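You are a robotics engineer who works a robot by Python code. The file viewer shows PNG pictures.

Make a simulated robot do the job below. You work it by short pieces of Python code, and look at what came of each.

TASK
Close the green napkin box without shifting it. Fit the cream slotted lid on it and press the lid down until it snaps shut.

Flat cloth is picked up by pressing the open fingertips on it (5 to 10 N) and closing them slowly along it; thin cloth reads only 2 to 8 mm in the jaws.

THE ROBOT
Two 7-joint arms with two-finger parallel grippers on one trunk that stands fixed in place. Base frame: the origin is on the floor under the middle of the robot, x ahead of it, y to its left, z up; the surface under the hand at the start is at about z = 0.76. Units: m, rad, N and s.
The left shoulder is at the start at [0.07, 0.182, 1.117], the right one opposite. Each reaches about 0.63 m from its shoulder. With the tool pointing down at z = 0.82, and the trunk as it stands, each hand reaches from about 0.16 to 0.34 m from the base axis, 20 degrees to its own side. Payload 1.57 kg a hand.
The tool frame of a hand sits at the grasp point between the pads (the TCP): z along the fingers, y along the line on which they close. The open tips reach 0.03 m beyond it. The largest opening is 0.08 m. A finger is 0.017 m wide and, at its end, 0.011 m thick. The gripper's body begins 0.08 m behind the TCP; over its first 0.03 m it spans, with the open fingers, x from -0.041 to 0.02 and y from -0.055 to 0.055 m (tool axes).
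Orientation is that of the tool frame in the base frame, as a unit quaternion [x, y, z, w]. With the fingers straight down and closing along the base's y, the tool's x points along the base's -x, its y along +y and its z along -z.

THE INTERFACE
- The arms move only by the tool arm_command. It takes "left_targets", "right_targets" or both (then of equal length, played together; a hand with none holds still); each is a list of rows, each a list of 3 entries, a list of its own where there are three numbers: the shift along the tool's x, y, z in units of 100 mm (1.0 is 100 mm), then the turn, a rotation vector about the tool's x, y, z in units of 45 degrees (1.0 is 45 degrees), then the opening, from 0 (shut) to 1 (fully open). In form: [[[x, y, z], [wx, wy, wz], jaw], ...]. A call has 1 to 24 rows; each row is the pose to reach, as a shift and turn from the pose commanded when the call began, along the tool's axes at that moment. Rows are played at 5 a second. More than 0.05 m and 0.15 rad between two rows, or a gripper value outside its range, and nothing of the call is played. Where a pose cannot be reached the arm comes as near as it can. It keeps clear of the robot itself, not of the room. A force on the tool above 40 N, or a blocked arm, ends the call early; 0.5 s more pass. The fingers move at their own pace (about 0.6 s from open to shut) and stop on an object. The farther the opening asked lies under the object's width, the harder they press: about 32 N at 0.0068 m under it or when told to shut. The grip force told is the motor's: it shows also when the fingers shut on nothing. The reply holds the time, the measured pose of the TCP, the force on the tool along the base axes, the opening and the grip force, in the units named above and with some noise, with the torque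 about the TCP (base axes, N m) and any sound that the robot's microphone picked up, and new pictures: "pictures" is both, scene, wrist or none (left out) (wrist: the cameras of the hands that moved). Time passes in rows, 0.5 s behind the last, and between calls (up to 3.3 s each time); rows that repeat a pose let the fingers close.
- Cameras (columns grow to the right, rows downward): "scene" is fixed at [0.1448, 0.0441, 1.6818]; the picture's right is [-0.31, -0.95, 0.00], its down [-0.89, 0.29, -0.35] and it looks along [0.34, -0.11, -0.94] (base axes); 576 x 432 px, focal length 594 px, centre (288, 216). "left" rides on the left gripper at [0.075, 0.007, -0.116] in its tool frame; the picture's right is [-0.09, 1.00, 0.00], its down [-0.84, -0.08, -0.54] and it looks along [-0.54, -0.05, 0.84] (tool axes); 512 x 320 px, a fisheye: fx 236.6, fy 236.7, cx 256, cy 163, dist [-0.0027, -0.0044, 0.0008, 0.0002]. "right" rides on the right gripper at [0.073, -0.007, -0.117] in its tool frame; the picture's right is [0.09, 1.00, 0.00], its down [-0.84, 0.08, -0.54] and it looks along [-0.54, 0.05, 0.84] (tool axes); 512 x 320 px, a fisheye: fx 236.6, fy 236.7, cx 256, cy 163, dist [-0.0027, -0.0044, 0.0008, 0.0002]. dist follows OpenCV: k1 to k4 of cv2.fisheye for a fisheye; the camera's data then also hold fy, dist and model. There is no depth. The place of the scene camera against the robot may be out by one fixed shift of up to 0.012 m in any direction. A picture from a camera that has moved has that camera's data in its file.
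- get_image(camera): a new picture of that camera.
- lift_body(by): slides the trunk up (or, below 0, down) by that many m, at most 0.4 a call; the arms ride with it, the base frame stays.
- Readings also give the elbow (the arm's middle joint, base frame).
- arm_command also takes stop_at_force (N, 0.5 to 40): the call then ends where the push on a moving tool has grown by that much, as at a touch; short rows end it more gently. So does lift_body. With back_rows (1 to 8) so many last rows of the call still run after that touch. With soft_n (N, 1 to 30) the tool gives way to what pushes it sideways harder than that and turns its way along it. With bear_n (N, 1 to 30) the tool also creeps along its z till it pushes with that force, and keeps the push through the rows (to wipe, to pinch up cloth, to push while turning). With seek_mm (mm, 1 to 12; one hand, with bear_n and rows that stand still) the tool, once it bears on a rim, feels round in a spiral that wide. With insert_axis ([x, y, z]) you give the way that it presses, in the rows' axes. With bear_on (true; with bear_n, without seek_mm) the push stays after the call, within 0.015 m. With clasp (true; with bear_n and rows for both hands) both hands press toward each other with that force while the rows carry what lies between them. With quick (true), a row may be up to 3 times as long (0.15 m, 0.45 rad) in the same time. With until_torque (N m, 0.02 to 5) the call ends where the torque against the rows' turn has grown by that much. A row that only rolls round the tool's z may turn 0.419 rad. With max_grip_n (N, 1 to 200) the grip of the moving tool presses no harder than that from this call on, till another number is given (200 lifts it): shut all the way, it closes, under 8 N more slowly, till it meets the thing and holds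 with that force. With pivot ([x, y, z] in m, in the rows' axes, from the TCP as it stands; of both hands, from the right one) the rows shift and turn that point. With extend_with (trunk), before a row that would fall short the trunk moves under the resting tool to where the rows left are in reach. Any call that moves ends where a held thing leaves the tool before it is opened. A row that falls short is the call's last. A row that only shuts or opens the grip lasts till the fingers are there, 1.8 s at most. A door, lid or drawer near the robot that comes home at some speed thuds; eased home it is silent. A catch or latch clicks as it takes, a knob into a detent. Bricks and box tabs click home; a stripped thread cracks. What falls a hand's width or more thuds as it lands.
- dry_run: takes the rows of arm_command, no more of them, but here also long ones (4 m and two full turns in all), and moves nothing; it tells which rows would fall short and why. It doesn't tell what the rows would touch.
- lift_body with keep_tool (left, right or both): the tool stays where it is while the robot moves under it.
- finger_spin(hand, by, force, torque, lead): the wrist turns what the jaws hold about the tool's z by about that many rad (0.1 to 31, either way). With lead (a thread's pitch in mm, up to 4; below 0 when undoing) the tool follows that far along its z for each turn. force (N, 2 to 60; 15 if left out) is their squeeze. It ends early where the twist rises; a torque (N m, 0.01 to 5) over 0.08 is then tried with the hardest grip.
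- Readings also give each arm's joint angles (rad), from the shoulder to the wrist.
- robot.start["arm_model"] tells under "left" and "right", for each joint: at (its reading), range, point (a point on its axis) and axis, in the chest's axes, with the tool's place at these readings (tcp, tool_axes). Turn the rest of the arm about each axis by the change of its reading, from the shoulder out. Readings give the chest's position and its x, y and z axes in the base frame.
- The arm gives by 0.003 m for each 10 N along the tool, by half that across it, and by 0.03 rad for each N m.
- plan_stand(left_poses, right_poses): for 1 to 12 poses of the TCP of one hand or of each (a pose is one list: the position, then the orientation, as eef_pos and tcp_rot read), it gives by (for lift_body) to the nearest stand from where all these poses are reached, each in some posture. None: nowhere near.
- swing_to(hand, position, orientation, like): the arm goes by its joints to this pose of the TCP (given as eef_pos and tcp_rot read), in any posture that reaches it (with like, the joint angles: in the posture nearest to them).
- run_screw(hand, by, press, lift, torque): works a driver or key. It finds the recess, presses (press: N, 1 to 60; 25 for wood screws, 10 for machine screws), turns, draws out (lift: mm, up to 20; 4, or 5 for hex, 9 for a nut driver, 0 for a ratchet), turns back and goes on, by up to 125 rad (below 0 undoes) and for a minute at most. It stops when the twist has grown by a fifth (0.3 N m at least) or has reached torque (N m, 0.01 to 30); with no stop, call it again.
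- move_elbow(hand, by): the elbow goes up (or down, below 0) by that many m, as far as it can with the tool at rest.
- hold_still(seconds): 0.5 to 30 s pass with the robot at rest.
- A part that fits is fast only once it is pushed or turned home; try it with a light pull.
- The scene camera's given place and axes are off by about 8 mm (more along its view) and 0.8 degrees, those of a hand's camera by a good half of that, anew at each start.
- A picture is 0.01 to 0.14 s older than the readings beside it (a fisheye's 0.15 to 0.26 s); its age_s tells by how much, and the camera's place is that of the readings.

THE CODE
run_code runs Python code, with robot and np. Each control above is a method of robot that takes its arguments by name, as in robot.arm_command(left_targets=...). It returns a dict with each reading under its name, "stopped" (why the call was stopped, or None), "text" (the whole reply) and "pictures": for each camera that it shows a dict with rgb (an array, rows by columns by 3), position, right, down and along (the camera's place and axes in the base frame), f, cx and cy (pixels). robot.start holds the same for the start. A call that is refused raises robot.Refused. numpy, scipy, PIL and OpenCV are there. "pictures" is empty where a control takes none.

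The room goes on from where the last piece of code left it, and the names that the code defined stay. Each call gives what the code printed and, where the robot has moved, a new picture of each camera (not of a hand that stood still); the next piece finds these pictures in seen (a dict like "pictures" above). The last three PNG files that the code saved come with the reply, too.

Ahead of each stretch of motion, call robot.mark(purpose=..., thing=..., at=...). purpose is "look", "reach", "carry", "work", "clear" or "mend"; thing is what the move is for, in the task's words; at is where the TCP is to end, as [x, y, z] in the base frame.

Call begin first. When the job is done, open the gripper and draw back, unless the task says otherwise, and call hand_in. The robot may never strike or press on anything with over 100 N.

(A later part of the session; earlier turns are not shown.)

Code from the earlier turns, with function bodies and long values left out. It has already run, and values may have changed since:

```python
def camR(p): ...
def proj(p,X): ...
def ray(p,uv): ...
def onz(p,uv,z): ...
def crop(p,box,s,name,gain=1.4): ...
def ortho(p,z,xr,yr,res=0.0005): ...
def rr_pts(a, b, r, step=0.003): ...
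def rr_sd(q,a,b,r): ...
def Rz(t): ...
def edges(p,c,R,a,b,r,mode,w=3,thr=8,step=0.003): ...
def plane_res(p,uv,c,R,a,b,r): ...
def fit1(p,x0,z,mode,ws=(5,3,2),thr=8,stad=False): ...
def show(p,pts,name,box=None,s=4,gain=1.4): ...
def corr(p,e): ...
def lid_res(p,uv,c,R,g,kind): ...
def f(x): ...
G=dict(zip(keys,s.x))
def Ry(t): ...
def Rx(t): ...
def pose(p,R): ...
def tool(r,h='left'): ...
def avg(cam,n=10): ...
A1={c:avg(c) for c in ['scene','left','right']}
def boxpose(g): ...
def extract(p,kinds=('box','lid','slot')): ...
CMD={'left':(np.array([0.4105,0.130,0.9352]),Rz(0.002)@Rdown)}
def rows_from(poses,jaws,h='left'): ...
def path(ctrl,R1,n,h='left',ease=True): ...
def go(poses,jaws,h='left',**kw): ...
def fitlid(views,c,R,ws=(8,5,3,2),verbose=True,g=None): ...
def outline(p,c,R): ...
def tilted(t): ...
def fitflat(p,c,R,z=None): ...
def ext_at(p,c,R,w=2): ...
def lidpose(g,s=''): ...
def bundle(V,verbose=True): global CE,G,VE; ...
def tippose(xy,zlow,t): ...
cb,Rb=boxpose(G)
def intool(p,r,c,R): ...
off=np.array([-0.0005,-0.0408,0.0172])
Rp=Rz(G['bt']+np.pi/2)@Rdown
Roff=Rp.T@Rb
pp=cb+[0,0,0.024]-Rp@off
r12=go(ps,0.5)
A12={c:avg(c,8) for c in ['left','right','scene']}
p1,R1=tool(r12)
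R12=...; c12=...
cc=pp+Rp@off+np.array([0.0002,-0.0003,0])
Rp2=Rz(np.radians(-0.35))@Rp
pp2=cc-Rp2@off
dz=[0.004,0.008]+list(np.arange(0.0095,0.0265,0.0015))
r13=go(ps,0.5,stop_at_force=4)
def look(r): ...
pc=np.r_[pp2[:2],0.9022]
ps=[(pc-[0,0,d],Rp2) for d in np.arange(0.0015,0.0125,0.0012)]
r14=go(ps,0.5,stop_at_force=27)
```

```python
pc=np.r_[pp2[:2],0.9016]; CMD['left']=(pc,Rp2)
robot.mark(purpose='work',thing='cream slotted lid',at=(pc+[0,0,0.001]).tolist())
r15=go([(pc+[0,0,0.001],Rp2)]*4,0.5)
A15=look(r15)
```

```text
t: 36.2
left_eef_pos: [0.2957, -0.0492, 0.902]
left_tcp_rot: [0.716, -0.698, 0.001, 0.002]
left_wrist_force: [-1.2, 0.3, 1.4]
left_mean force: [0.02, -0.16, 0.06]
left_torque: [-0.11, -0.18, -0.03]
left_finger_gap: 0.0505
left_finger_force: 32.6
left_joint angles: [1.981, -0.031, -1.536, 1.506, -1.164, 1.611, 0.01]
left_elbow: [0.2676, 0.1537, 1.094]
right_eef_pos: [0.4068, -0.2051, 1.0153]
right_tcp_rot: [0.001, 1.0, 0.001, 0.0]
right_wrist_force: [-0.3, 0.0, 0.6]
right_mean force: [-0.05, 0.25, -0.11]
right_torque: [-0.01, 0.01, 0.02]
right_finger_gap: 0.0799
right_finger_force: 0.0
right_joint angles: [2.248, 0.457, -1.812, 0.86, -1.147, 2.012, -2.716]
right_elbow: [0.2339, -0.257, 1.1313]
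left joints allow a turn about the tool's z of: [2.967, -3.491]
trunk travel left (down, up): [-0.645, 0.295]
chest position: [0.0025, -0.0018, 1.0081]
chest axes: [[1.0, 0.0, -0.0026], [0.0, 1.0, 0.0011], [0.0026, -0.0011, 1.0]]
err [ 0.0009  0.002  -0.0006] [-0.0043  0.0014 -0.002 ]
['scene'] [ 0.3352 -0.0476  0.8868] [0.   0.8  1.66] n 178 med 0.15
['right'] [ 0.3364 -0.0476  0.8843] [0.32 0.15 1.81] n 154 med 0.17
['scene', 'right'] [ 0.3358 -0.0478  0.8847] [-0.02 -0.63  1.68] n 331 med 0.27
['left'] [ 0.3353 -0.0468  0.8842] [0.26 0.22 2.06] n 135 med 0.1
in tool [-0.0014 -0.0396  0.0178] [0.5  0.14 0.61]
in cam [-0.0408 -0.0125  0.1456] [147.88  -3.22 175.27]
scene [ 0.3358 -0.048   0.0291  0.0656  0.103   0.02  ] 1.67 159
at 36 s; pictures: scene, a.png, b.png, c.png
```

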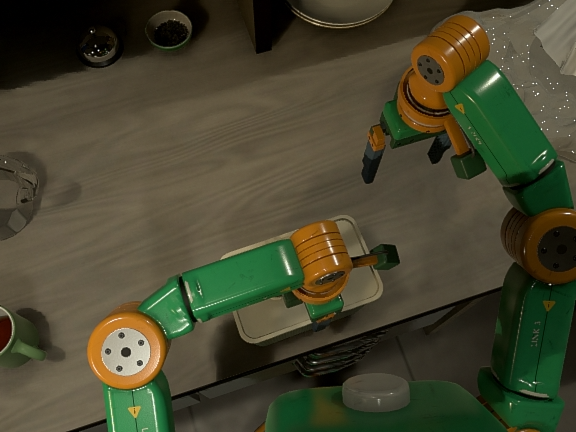

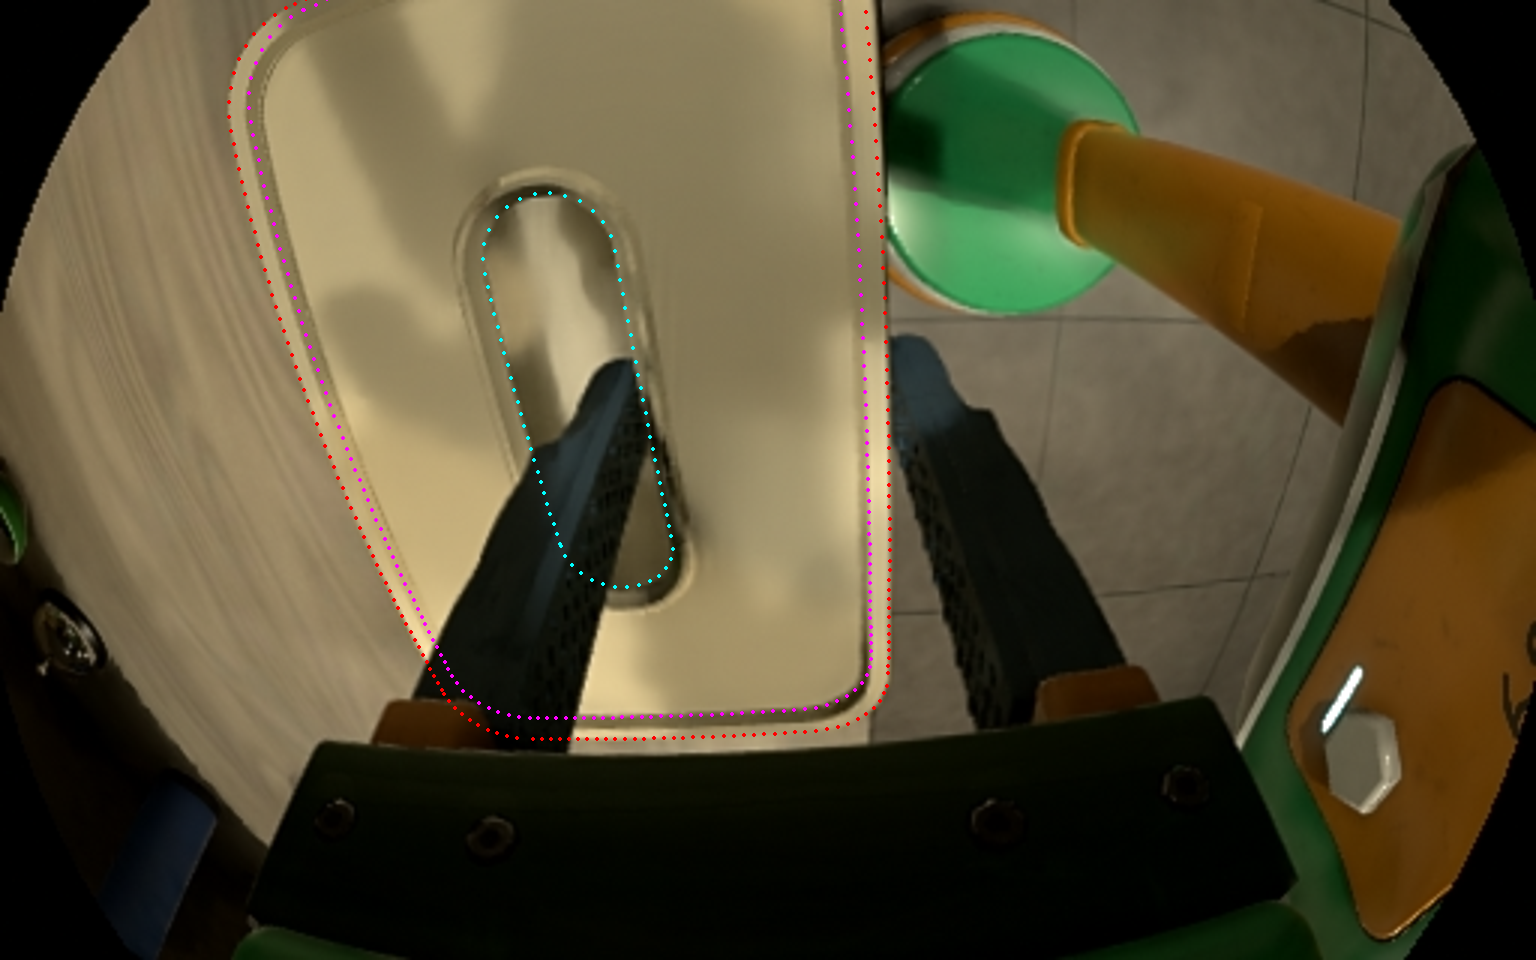

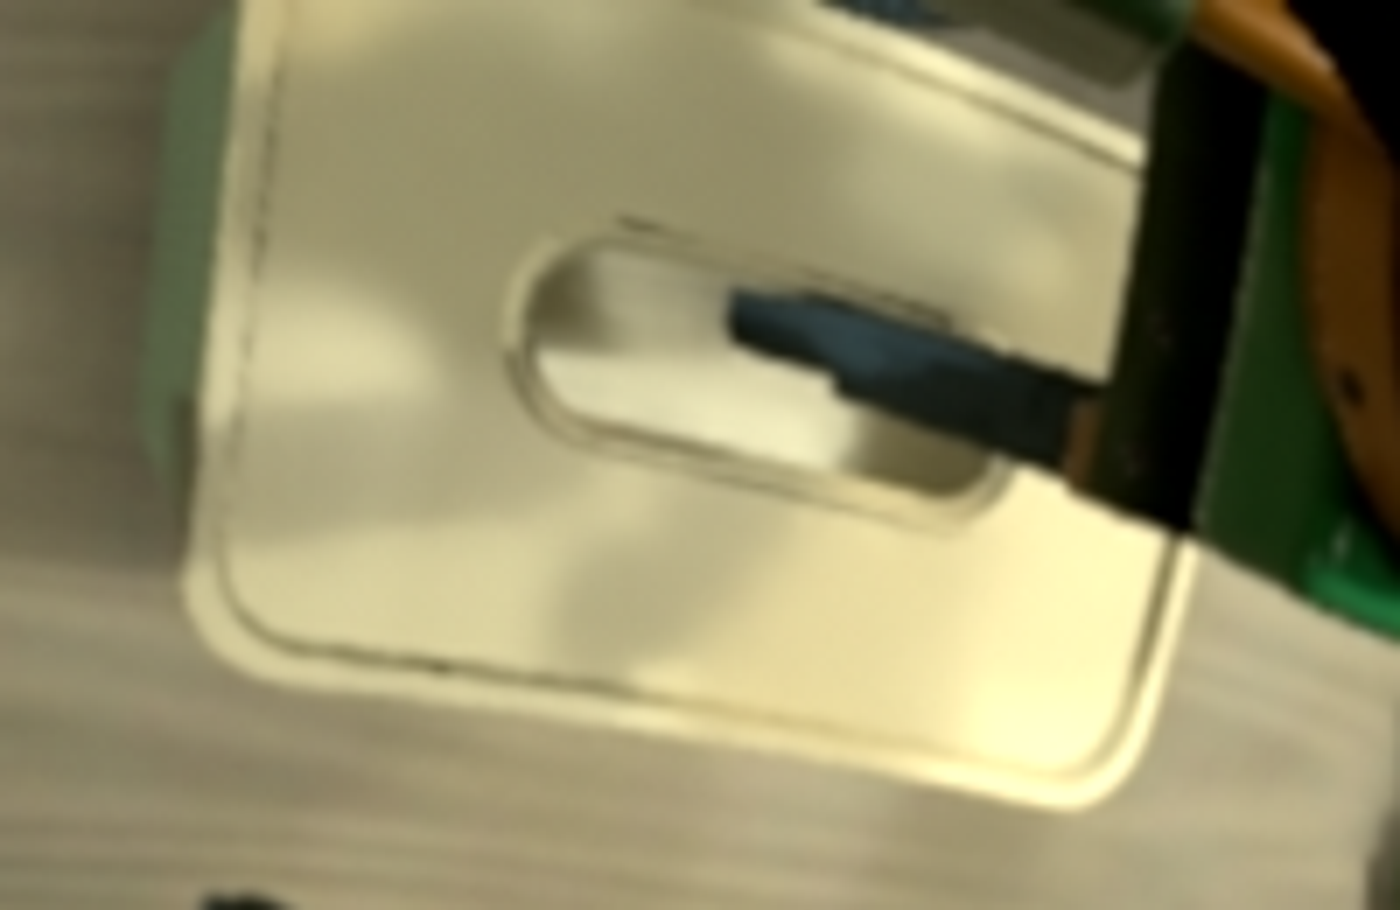

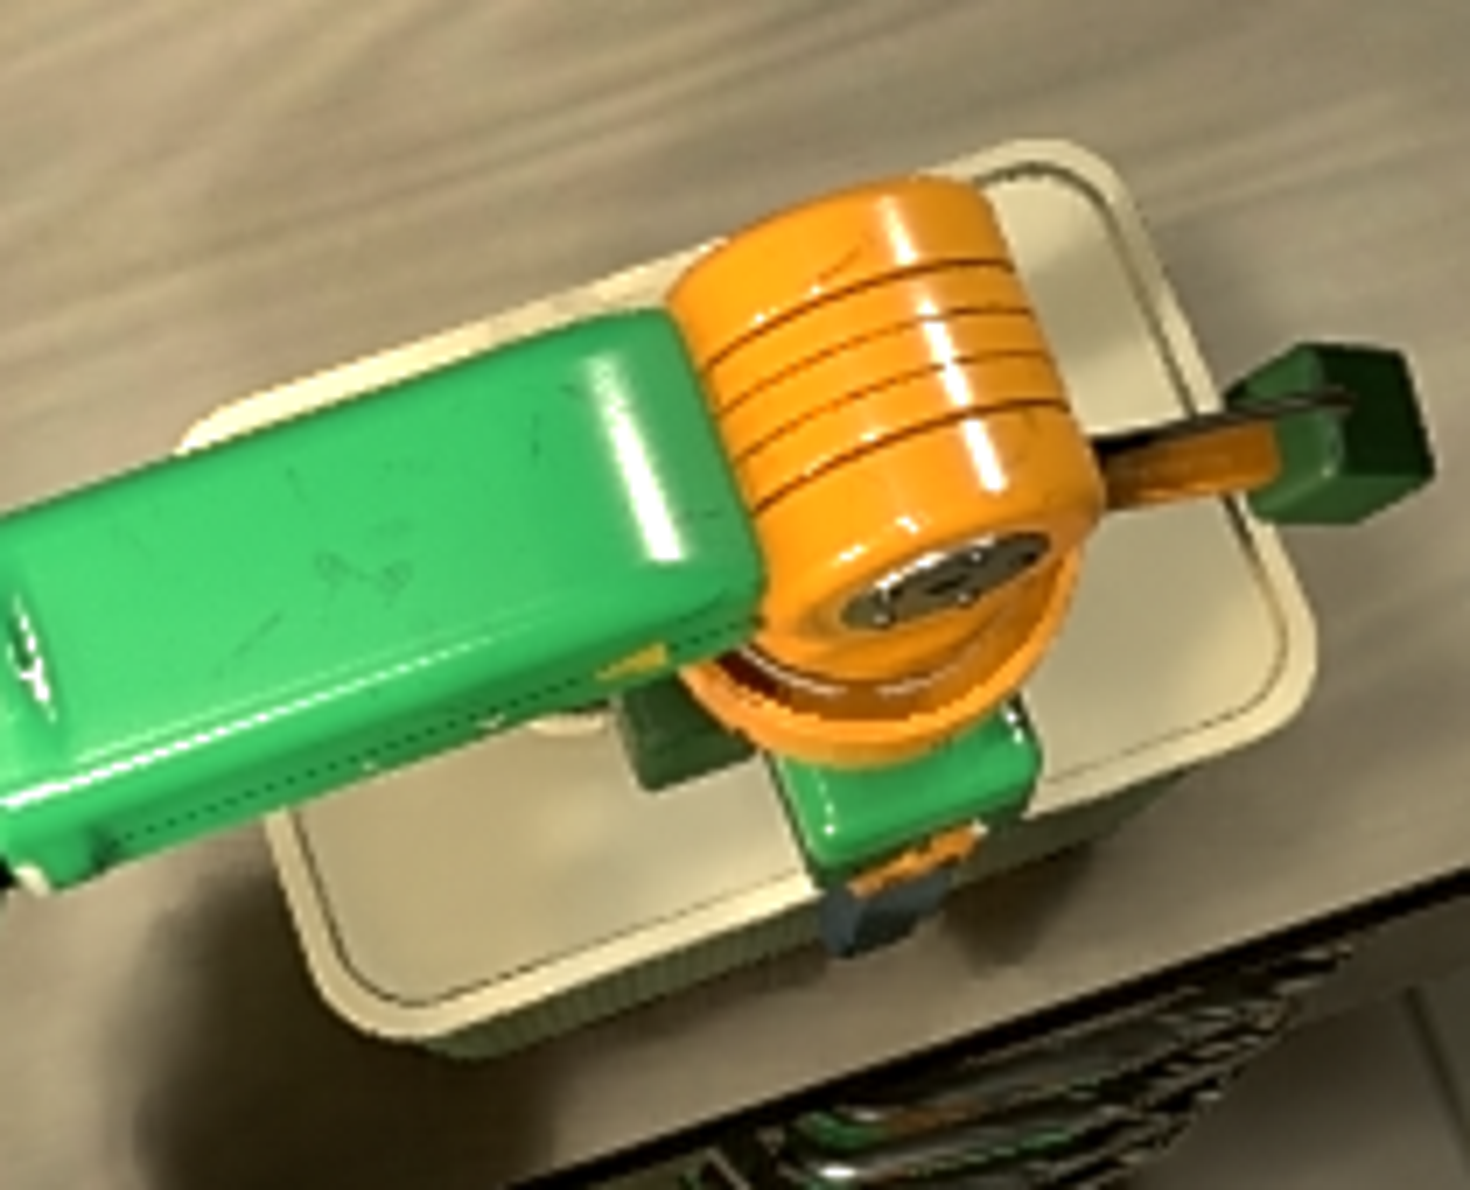

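```python
r16=go([(pc+[0,0,0.0025],Rp2)]*5,0.5)
A16=look(r16)
```

```text
t: 37.3
left_eef_pos: [0.2954, -0.0503, 0.9028]
left_tcp_rot: [0.716, -0.698, -0.003, 0.003]
left_wrist_force: [-0.6, -0.7, -3.4]
left_mean force: [0.11, 0.14, -2.03]
left_torque: [-0.02, 0.04, 0.05]
left_finger_gap: 0.0504
left_finger_force: 31.7
left_joint angles: [1.983, -0.035, -1.534, 1.501, -1.157, 1.618, 0.009]
left_elbow: [0.2666, 0.1518, 1.0935]
right_eef_pos: [0.4072, -0.2052, 1.0151]
right_tcp_rot: [0.001, 1.0, 0.001, 0.0]
right_wrist_force: [-0.1, 0.0, 0.5]
right_mean force: [-0.15, -0.01, 0.09]
right_torque: [-0.01, -0.01, 0.01]
right_finger_gap: 0.0799
right_finger_force: 0.0
right_joint angles: [2.25, 0.459, -1.812, 0.862, -1.147, 2.012, -2.714]
right_elbow: [0.2339, -0.257, 1.1313]
left joints allow a turn about the tool's z of: [2.967, -3.491]
trunk travel left (down, up): [-0.645, 0.295]
chest position: [0.0031, -0.0019, 1.0081]
chest axes: [[1.0, 0.0, -0.0032], [0.0, 1.0, 0.0012], [0.0032, -0.0012, 1.0]]
err [ 0.0006  0.0009 -0.0013] [-0.0001  0.0085 -0.002 ]
['scene'] [ 0.3344 -0.0472  0.8876] [-0.22  0.96  1.68] n 182 med 0.18
['right'] [ 0.3356 -0.0474  0.8848] [0.56 0.66 1.87] n 154 med 0.15
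['scene', 'right'] [ 0.3351 -0.0476  0.8853] [ 0.07 -0.29  1.74] n 334 med 0.28
['left'] [ 0.3347 -0.0467  0.8842] [0.52 0.5  2.03] n 129 med 0.09
in tool [-0.0026 -0.0395  0.0182] [0.52 0.   0.57]
in cam [-0.0408 -0.0126  0.1455] [147.91  -3.25 175.25]
scene [ 0.3352 -0.0477  0.0301  0.0656  0.1032  0.0204] 1.72 150
at 37 s; pictures: scene, a.png, b.png, c.png
```

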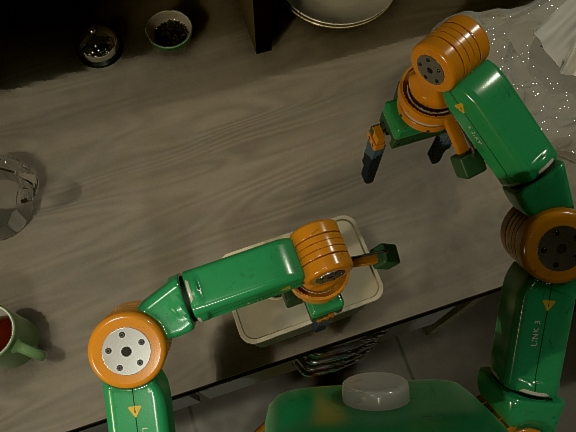

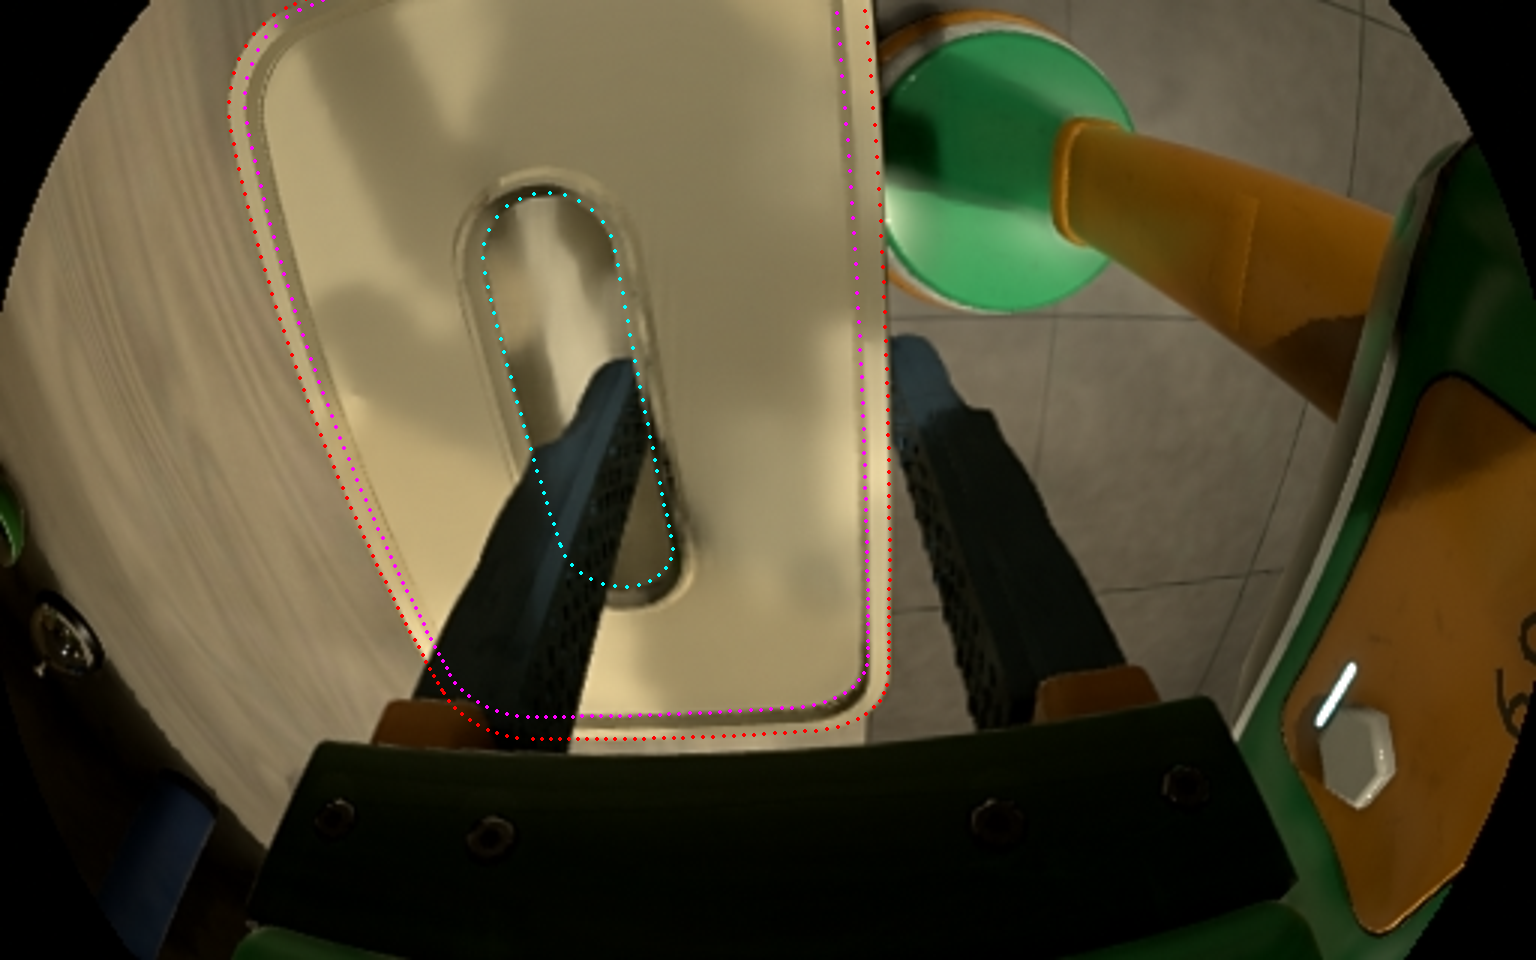

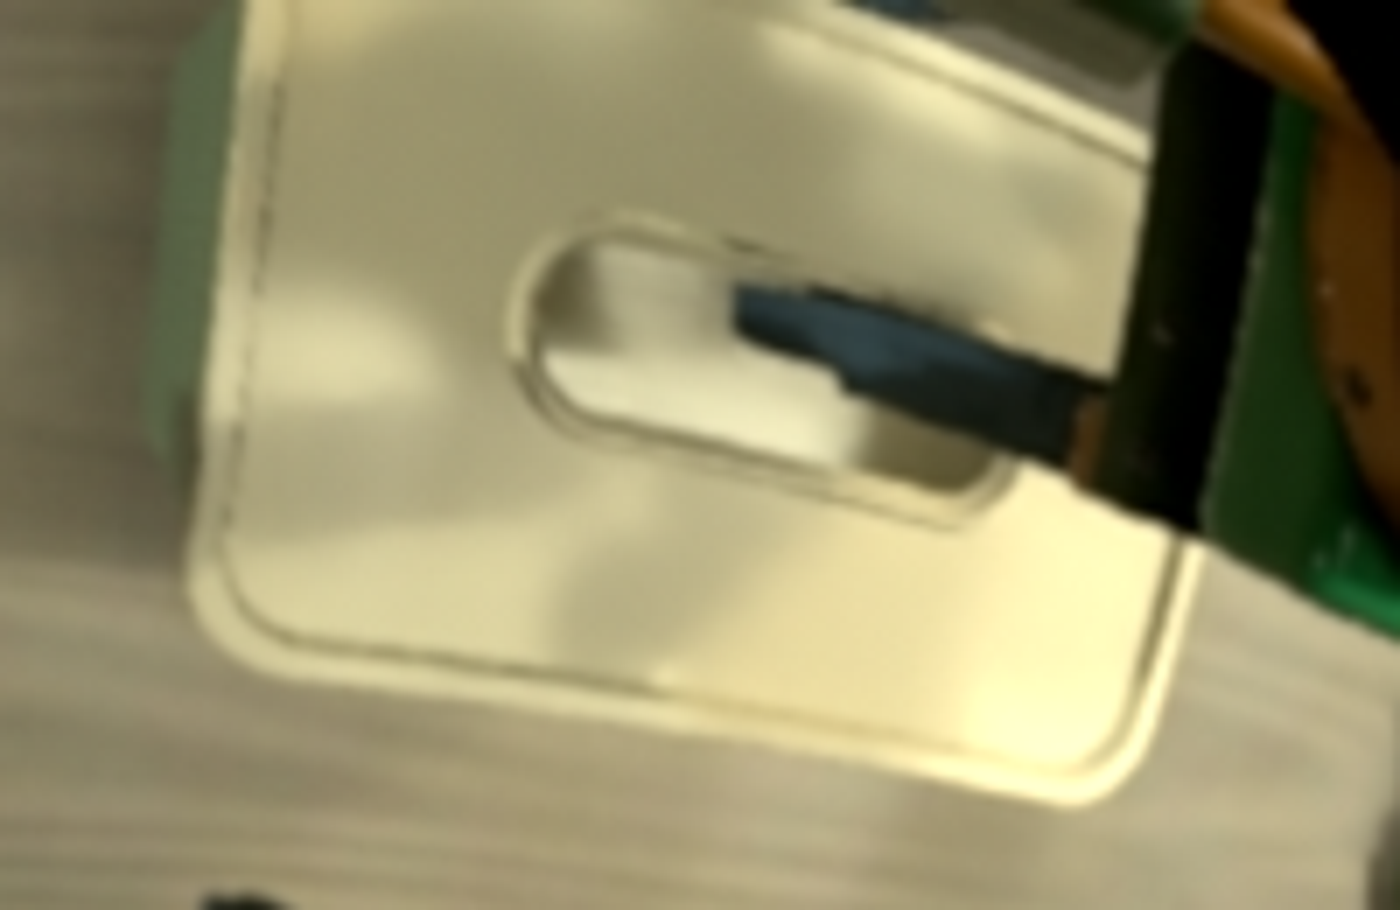

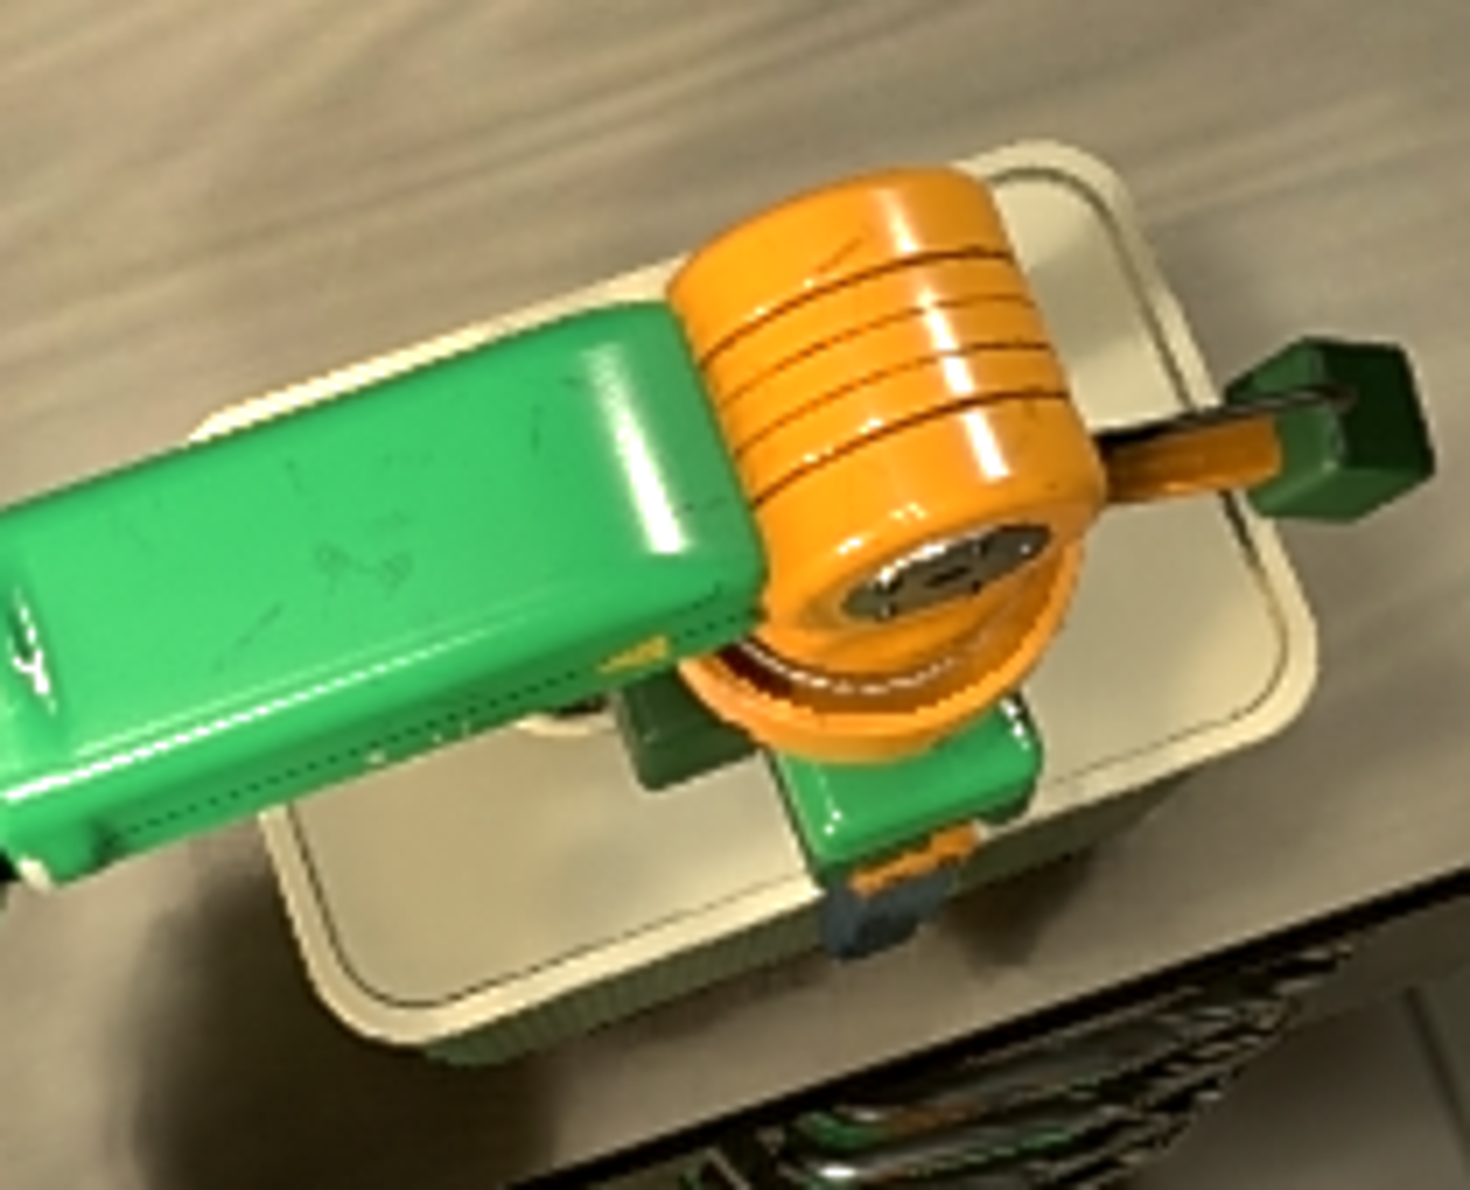

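```python
pr=pc+[0,0,0.001]
ps=[(pr,Rp2)]*3+[(pr+[0,0,d],Rp2) for d in (0.004,0.014,0.028)]
keep=CMD['left']; CMD['left']=ps[-1]
end=np.array([0.35,0.15,0.975])
ps2=path([pr+[0,0.005,0.07],[0.33,0.09,0.975],end],Rp2,9); CMD['left']=keep
ps+=ps2; jaws=[0.5,0.78,0.78,0.78,0.78,0.78,0.8,0.9]+[1.0]*7
d=robot.dry_run(left_targets=rows_from(ps,jaws))['text']; print(d)
if d=='every row is in reach':
    robot.mark(purpose='clear',thing='cream slotted lid',at=end.tolist())
    r17=go(ps,jaws)
    A17={c:avg(c,8) for c in ['left','right','scene']}
    for v in (['scene'],['right'],['scene','right']): c,R=fitlid([A17[k] for k in v],cb+[0,0,.003],Rb,ws=(5,3,2))
    fitflat(A17['scene'],c,R,0.8842); print(cb,np.degrees(G['bt']))
    show(A17['scene'],outline(A17['scene'],c,R)[2:],'a.png',(195,195,405,365),7,1.6)
    crop(A17['right'],(280,0,480,130),7,'b.png',1.4)
    crop(A17['scene'],(0,0,576,432),2,'c.png',1.5)
```

```text
every row is in reach
t: 41.5
left_eef_pos: [0.3507, 0.15, 0.9743]
left_tcp_rot: [0.716, -0.698, 0.001, 0.002]
left_wrist_force: [-0.3, 0.4, -0.3]
left_torque: [0.01, 0.02, -0.02]
left_finger_gap: 0.0795
left_finger_force: 0.1
left_joint angles: [2.246, 0.646, -1.73, 1.557, -1.031, 1.826, -0.606]
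left_elbow: [0.2141, 0.2967, 1.1207]
right_eef_pos: [0.4069, -0.2035, 1.0156]
right_tcp_rot: [0.001, 1.0, 0.0, 0.0]
right_wrist_force: [0.8, 0.0, -0.3]
right_torque: [-0.03, -0.01, -0.02]
right_finger_gap: 0.0799
right_finger_force: 0.0
right_joint angles: [2.248, 0.463, -1.812, 0.867, -1.147, 2.011, -2.712]
right_elbow: [0.2356, -0.2617, 1.1307]
left joints allow a turn about the tool's z of: [2.269, -4.014]
trunk travel left (down, up): [-0.645, 0.295]
chest position: [0.0032, -0.0005, 1.0073]
chest axes: [[1.0, 0.0, -0.0029], [0.0, 1.0, 0.0001], [0.0029, -0.0001, 1.0]]
err [ 0.0007  0.     -0.0007] [-0.0043  0.0014 -0.002 ]
['scene'] [ 0.3344 -0.0475  0.8852] [-0.63  0.33  1.5 ] n 261 med 0.14
['right'] [ 0.3343 -0.0471  0.8832] [0.31 0.55 1.78] n 166 med 0.15
['scene', 'right'] [ 0.3344 -0.0476  0.8848] [-0.36  0.57  1.57] n 428 med 0.23
scene [ 0.3347 -0.0478  0.0287  0.0656  0.103   0.0208] 1.64 202
[ 0.33534127 -0.04924017  0.8813929 ] 1.9214363002329422
at 42 s; pictures: scene, left, a.png, b.png, c.png
```

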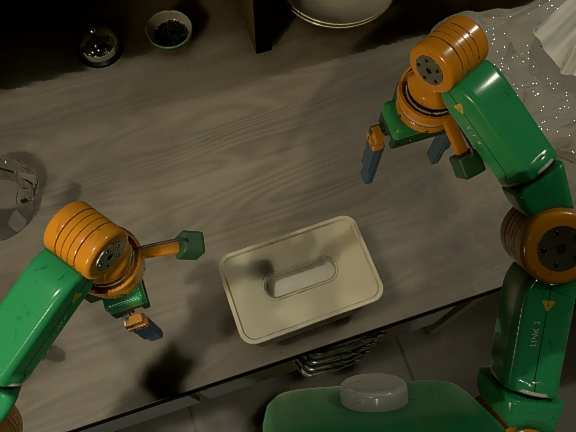

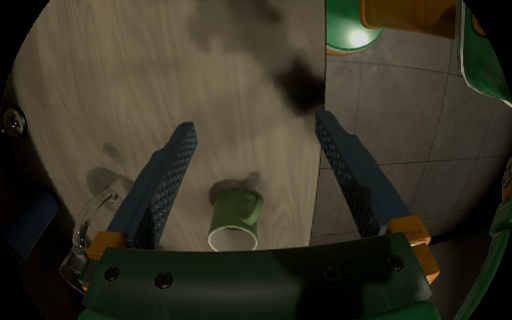

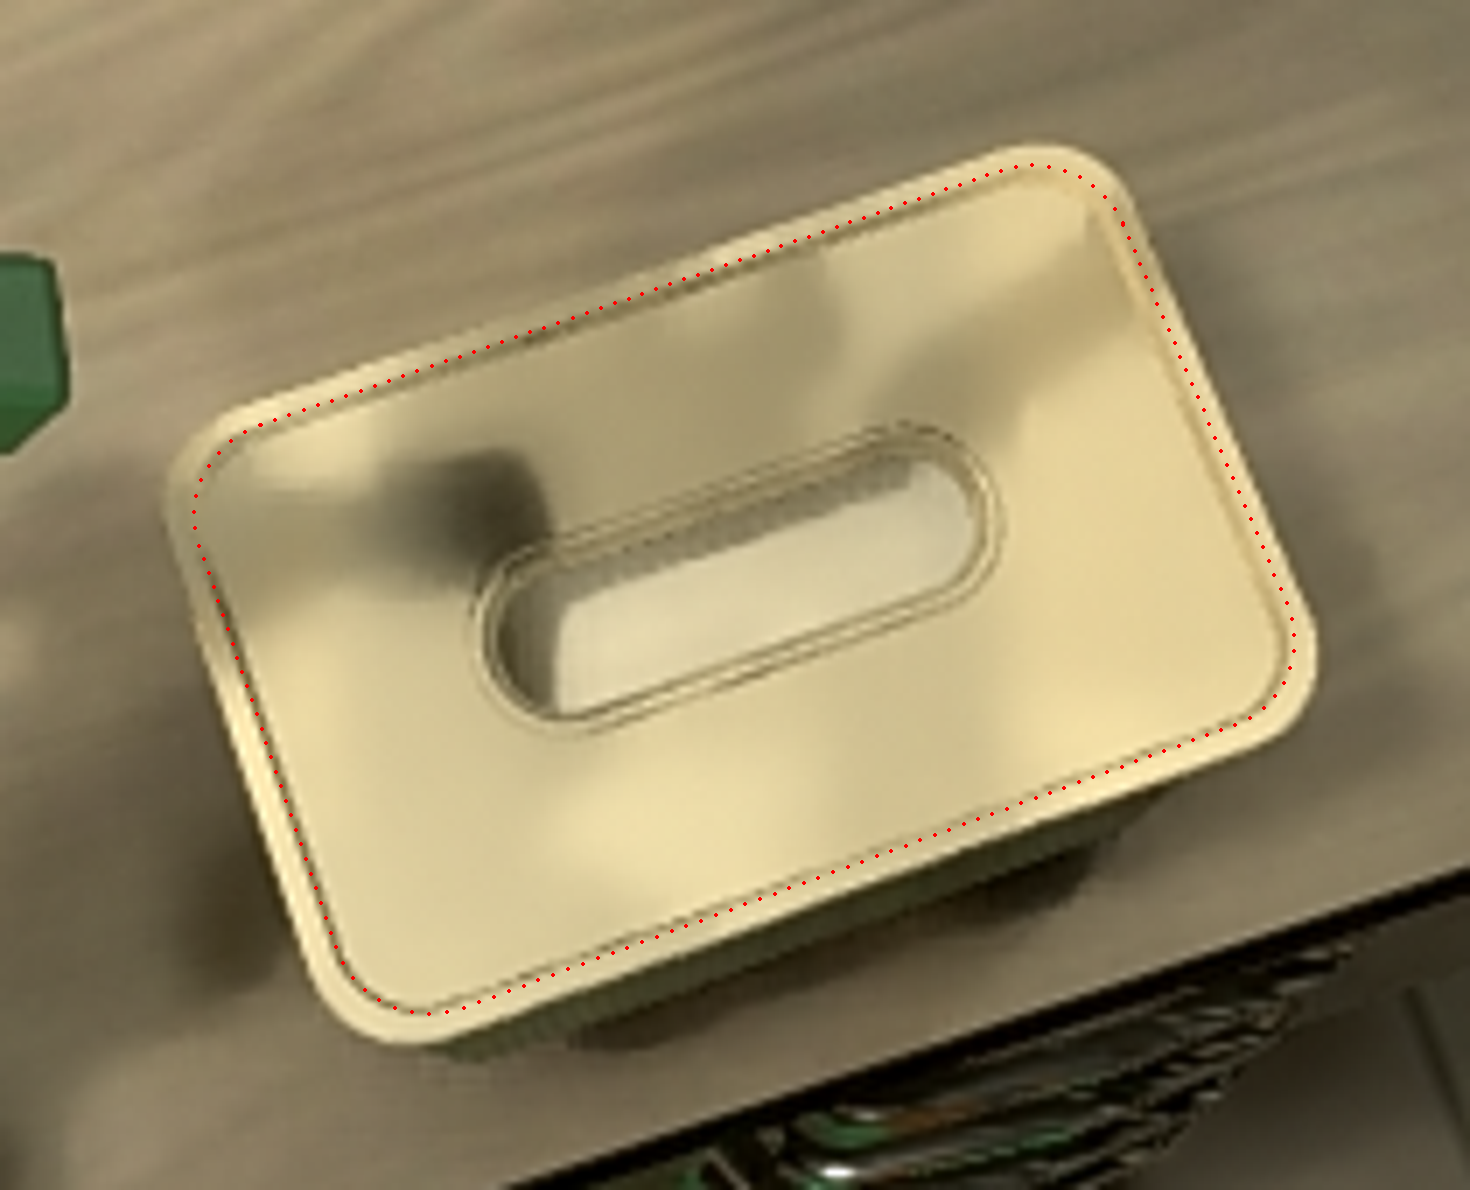

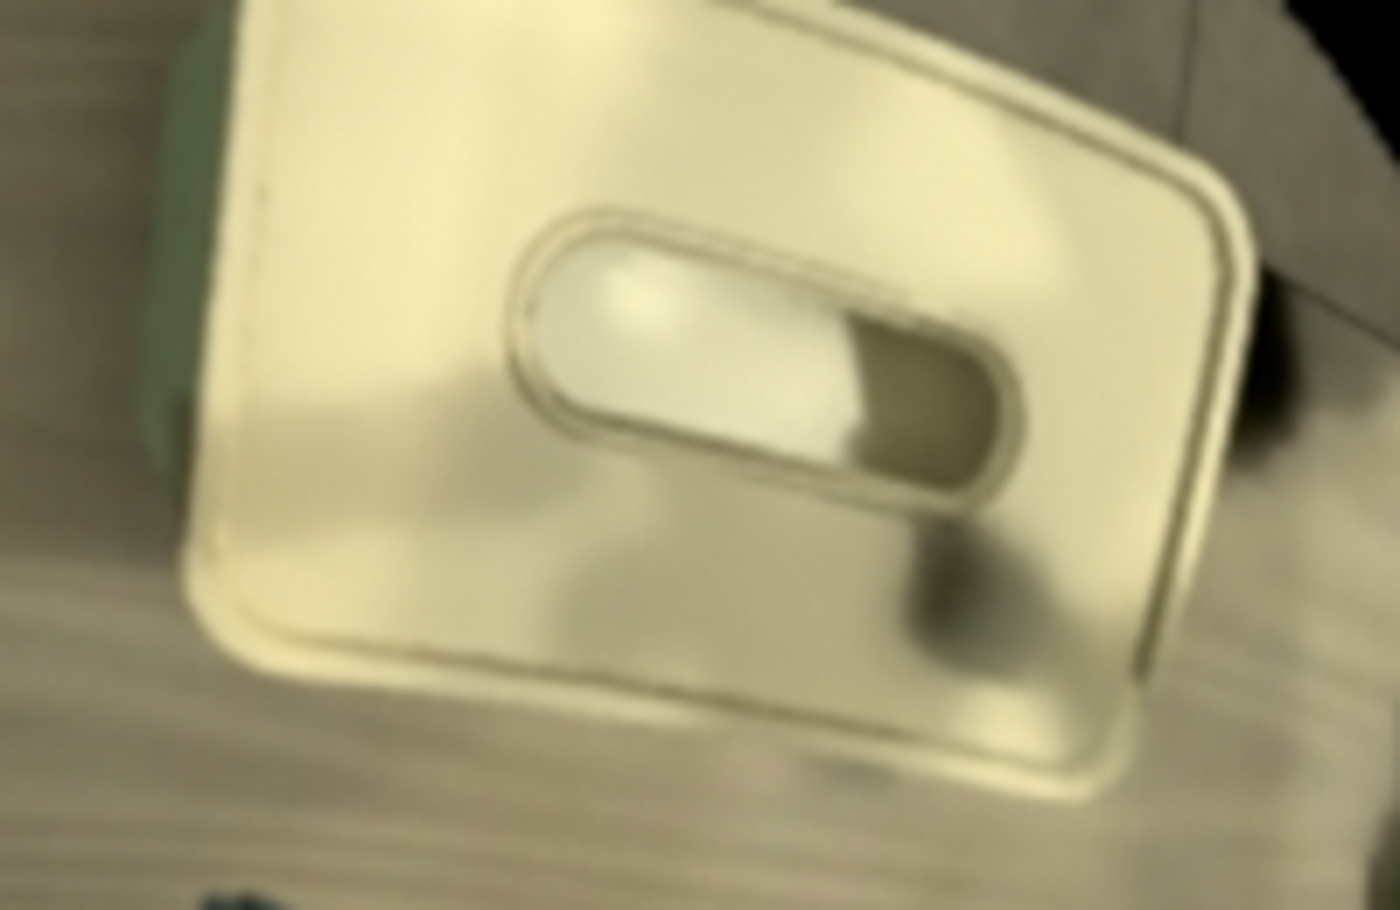

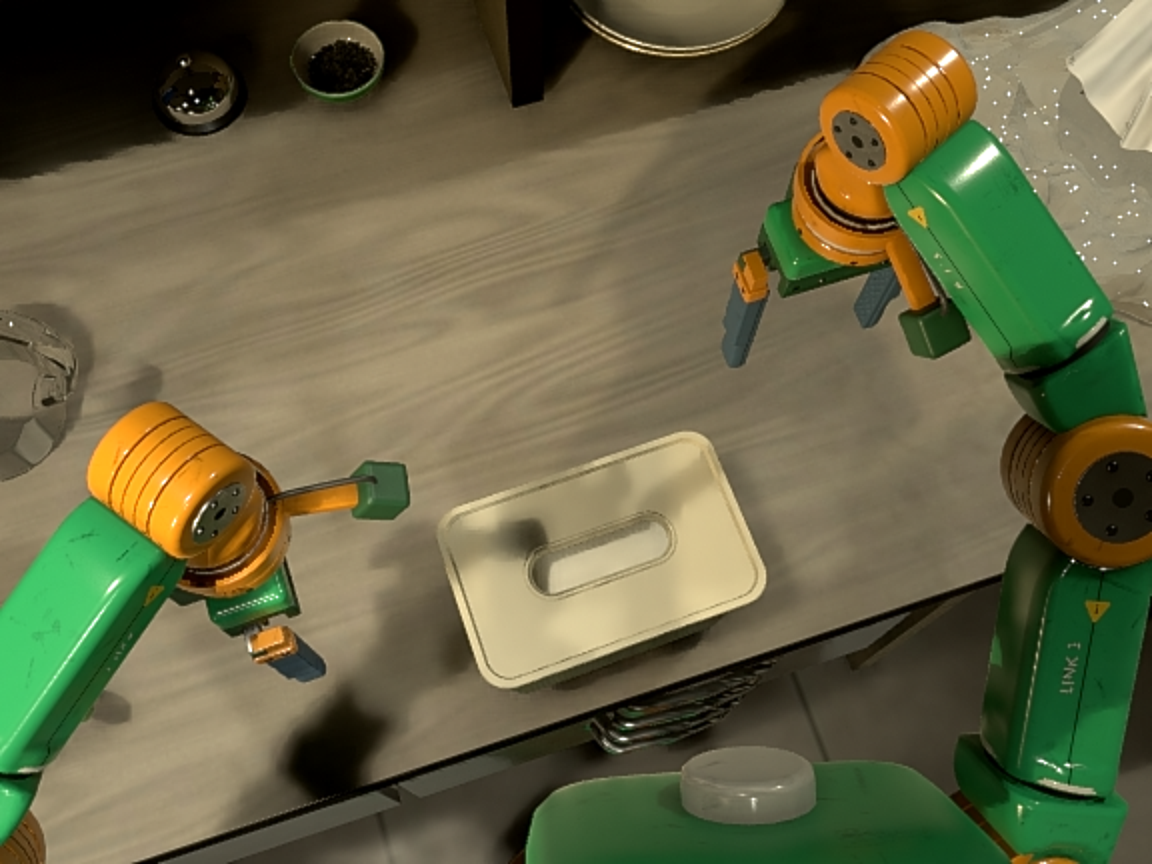

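Request:
hand_in()

```text
Handed in.
```

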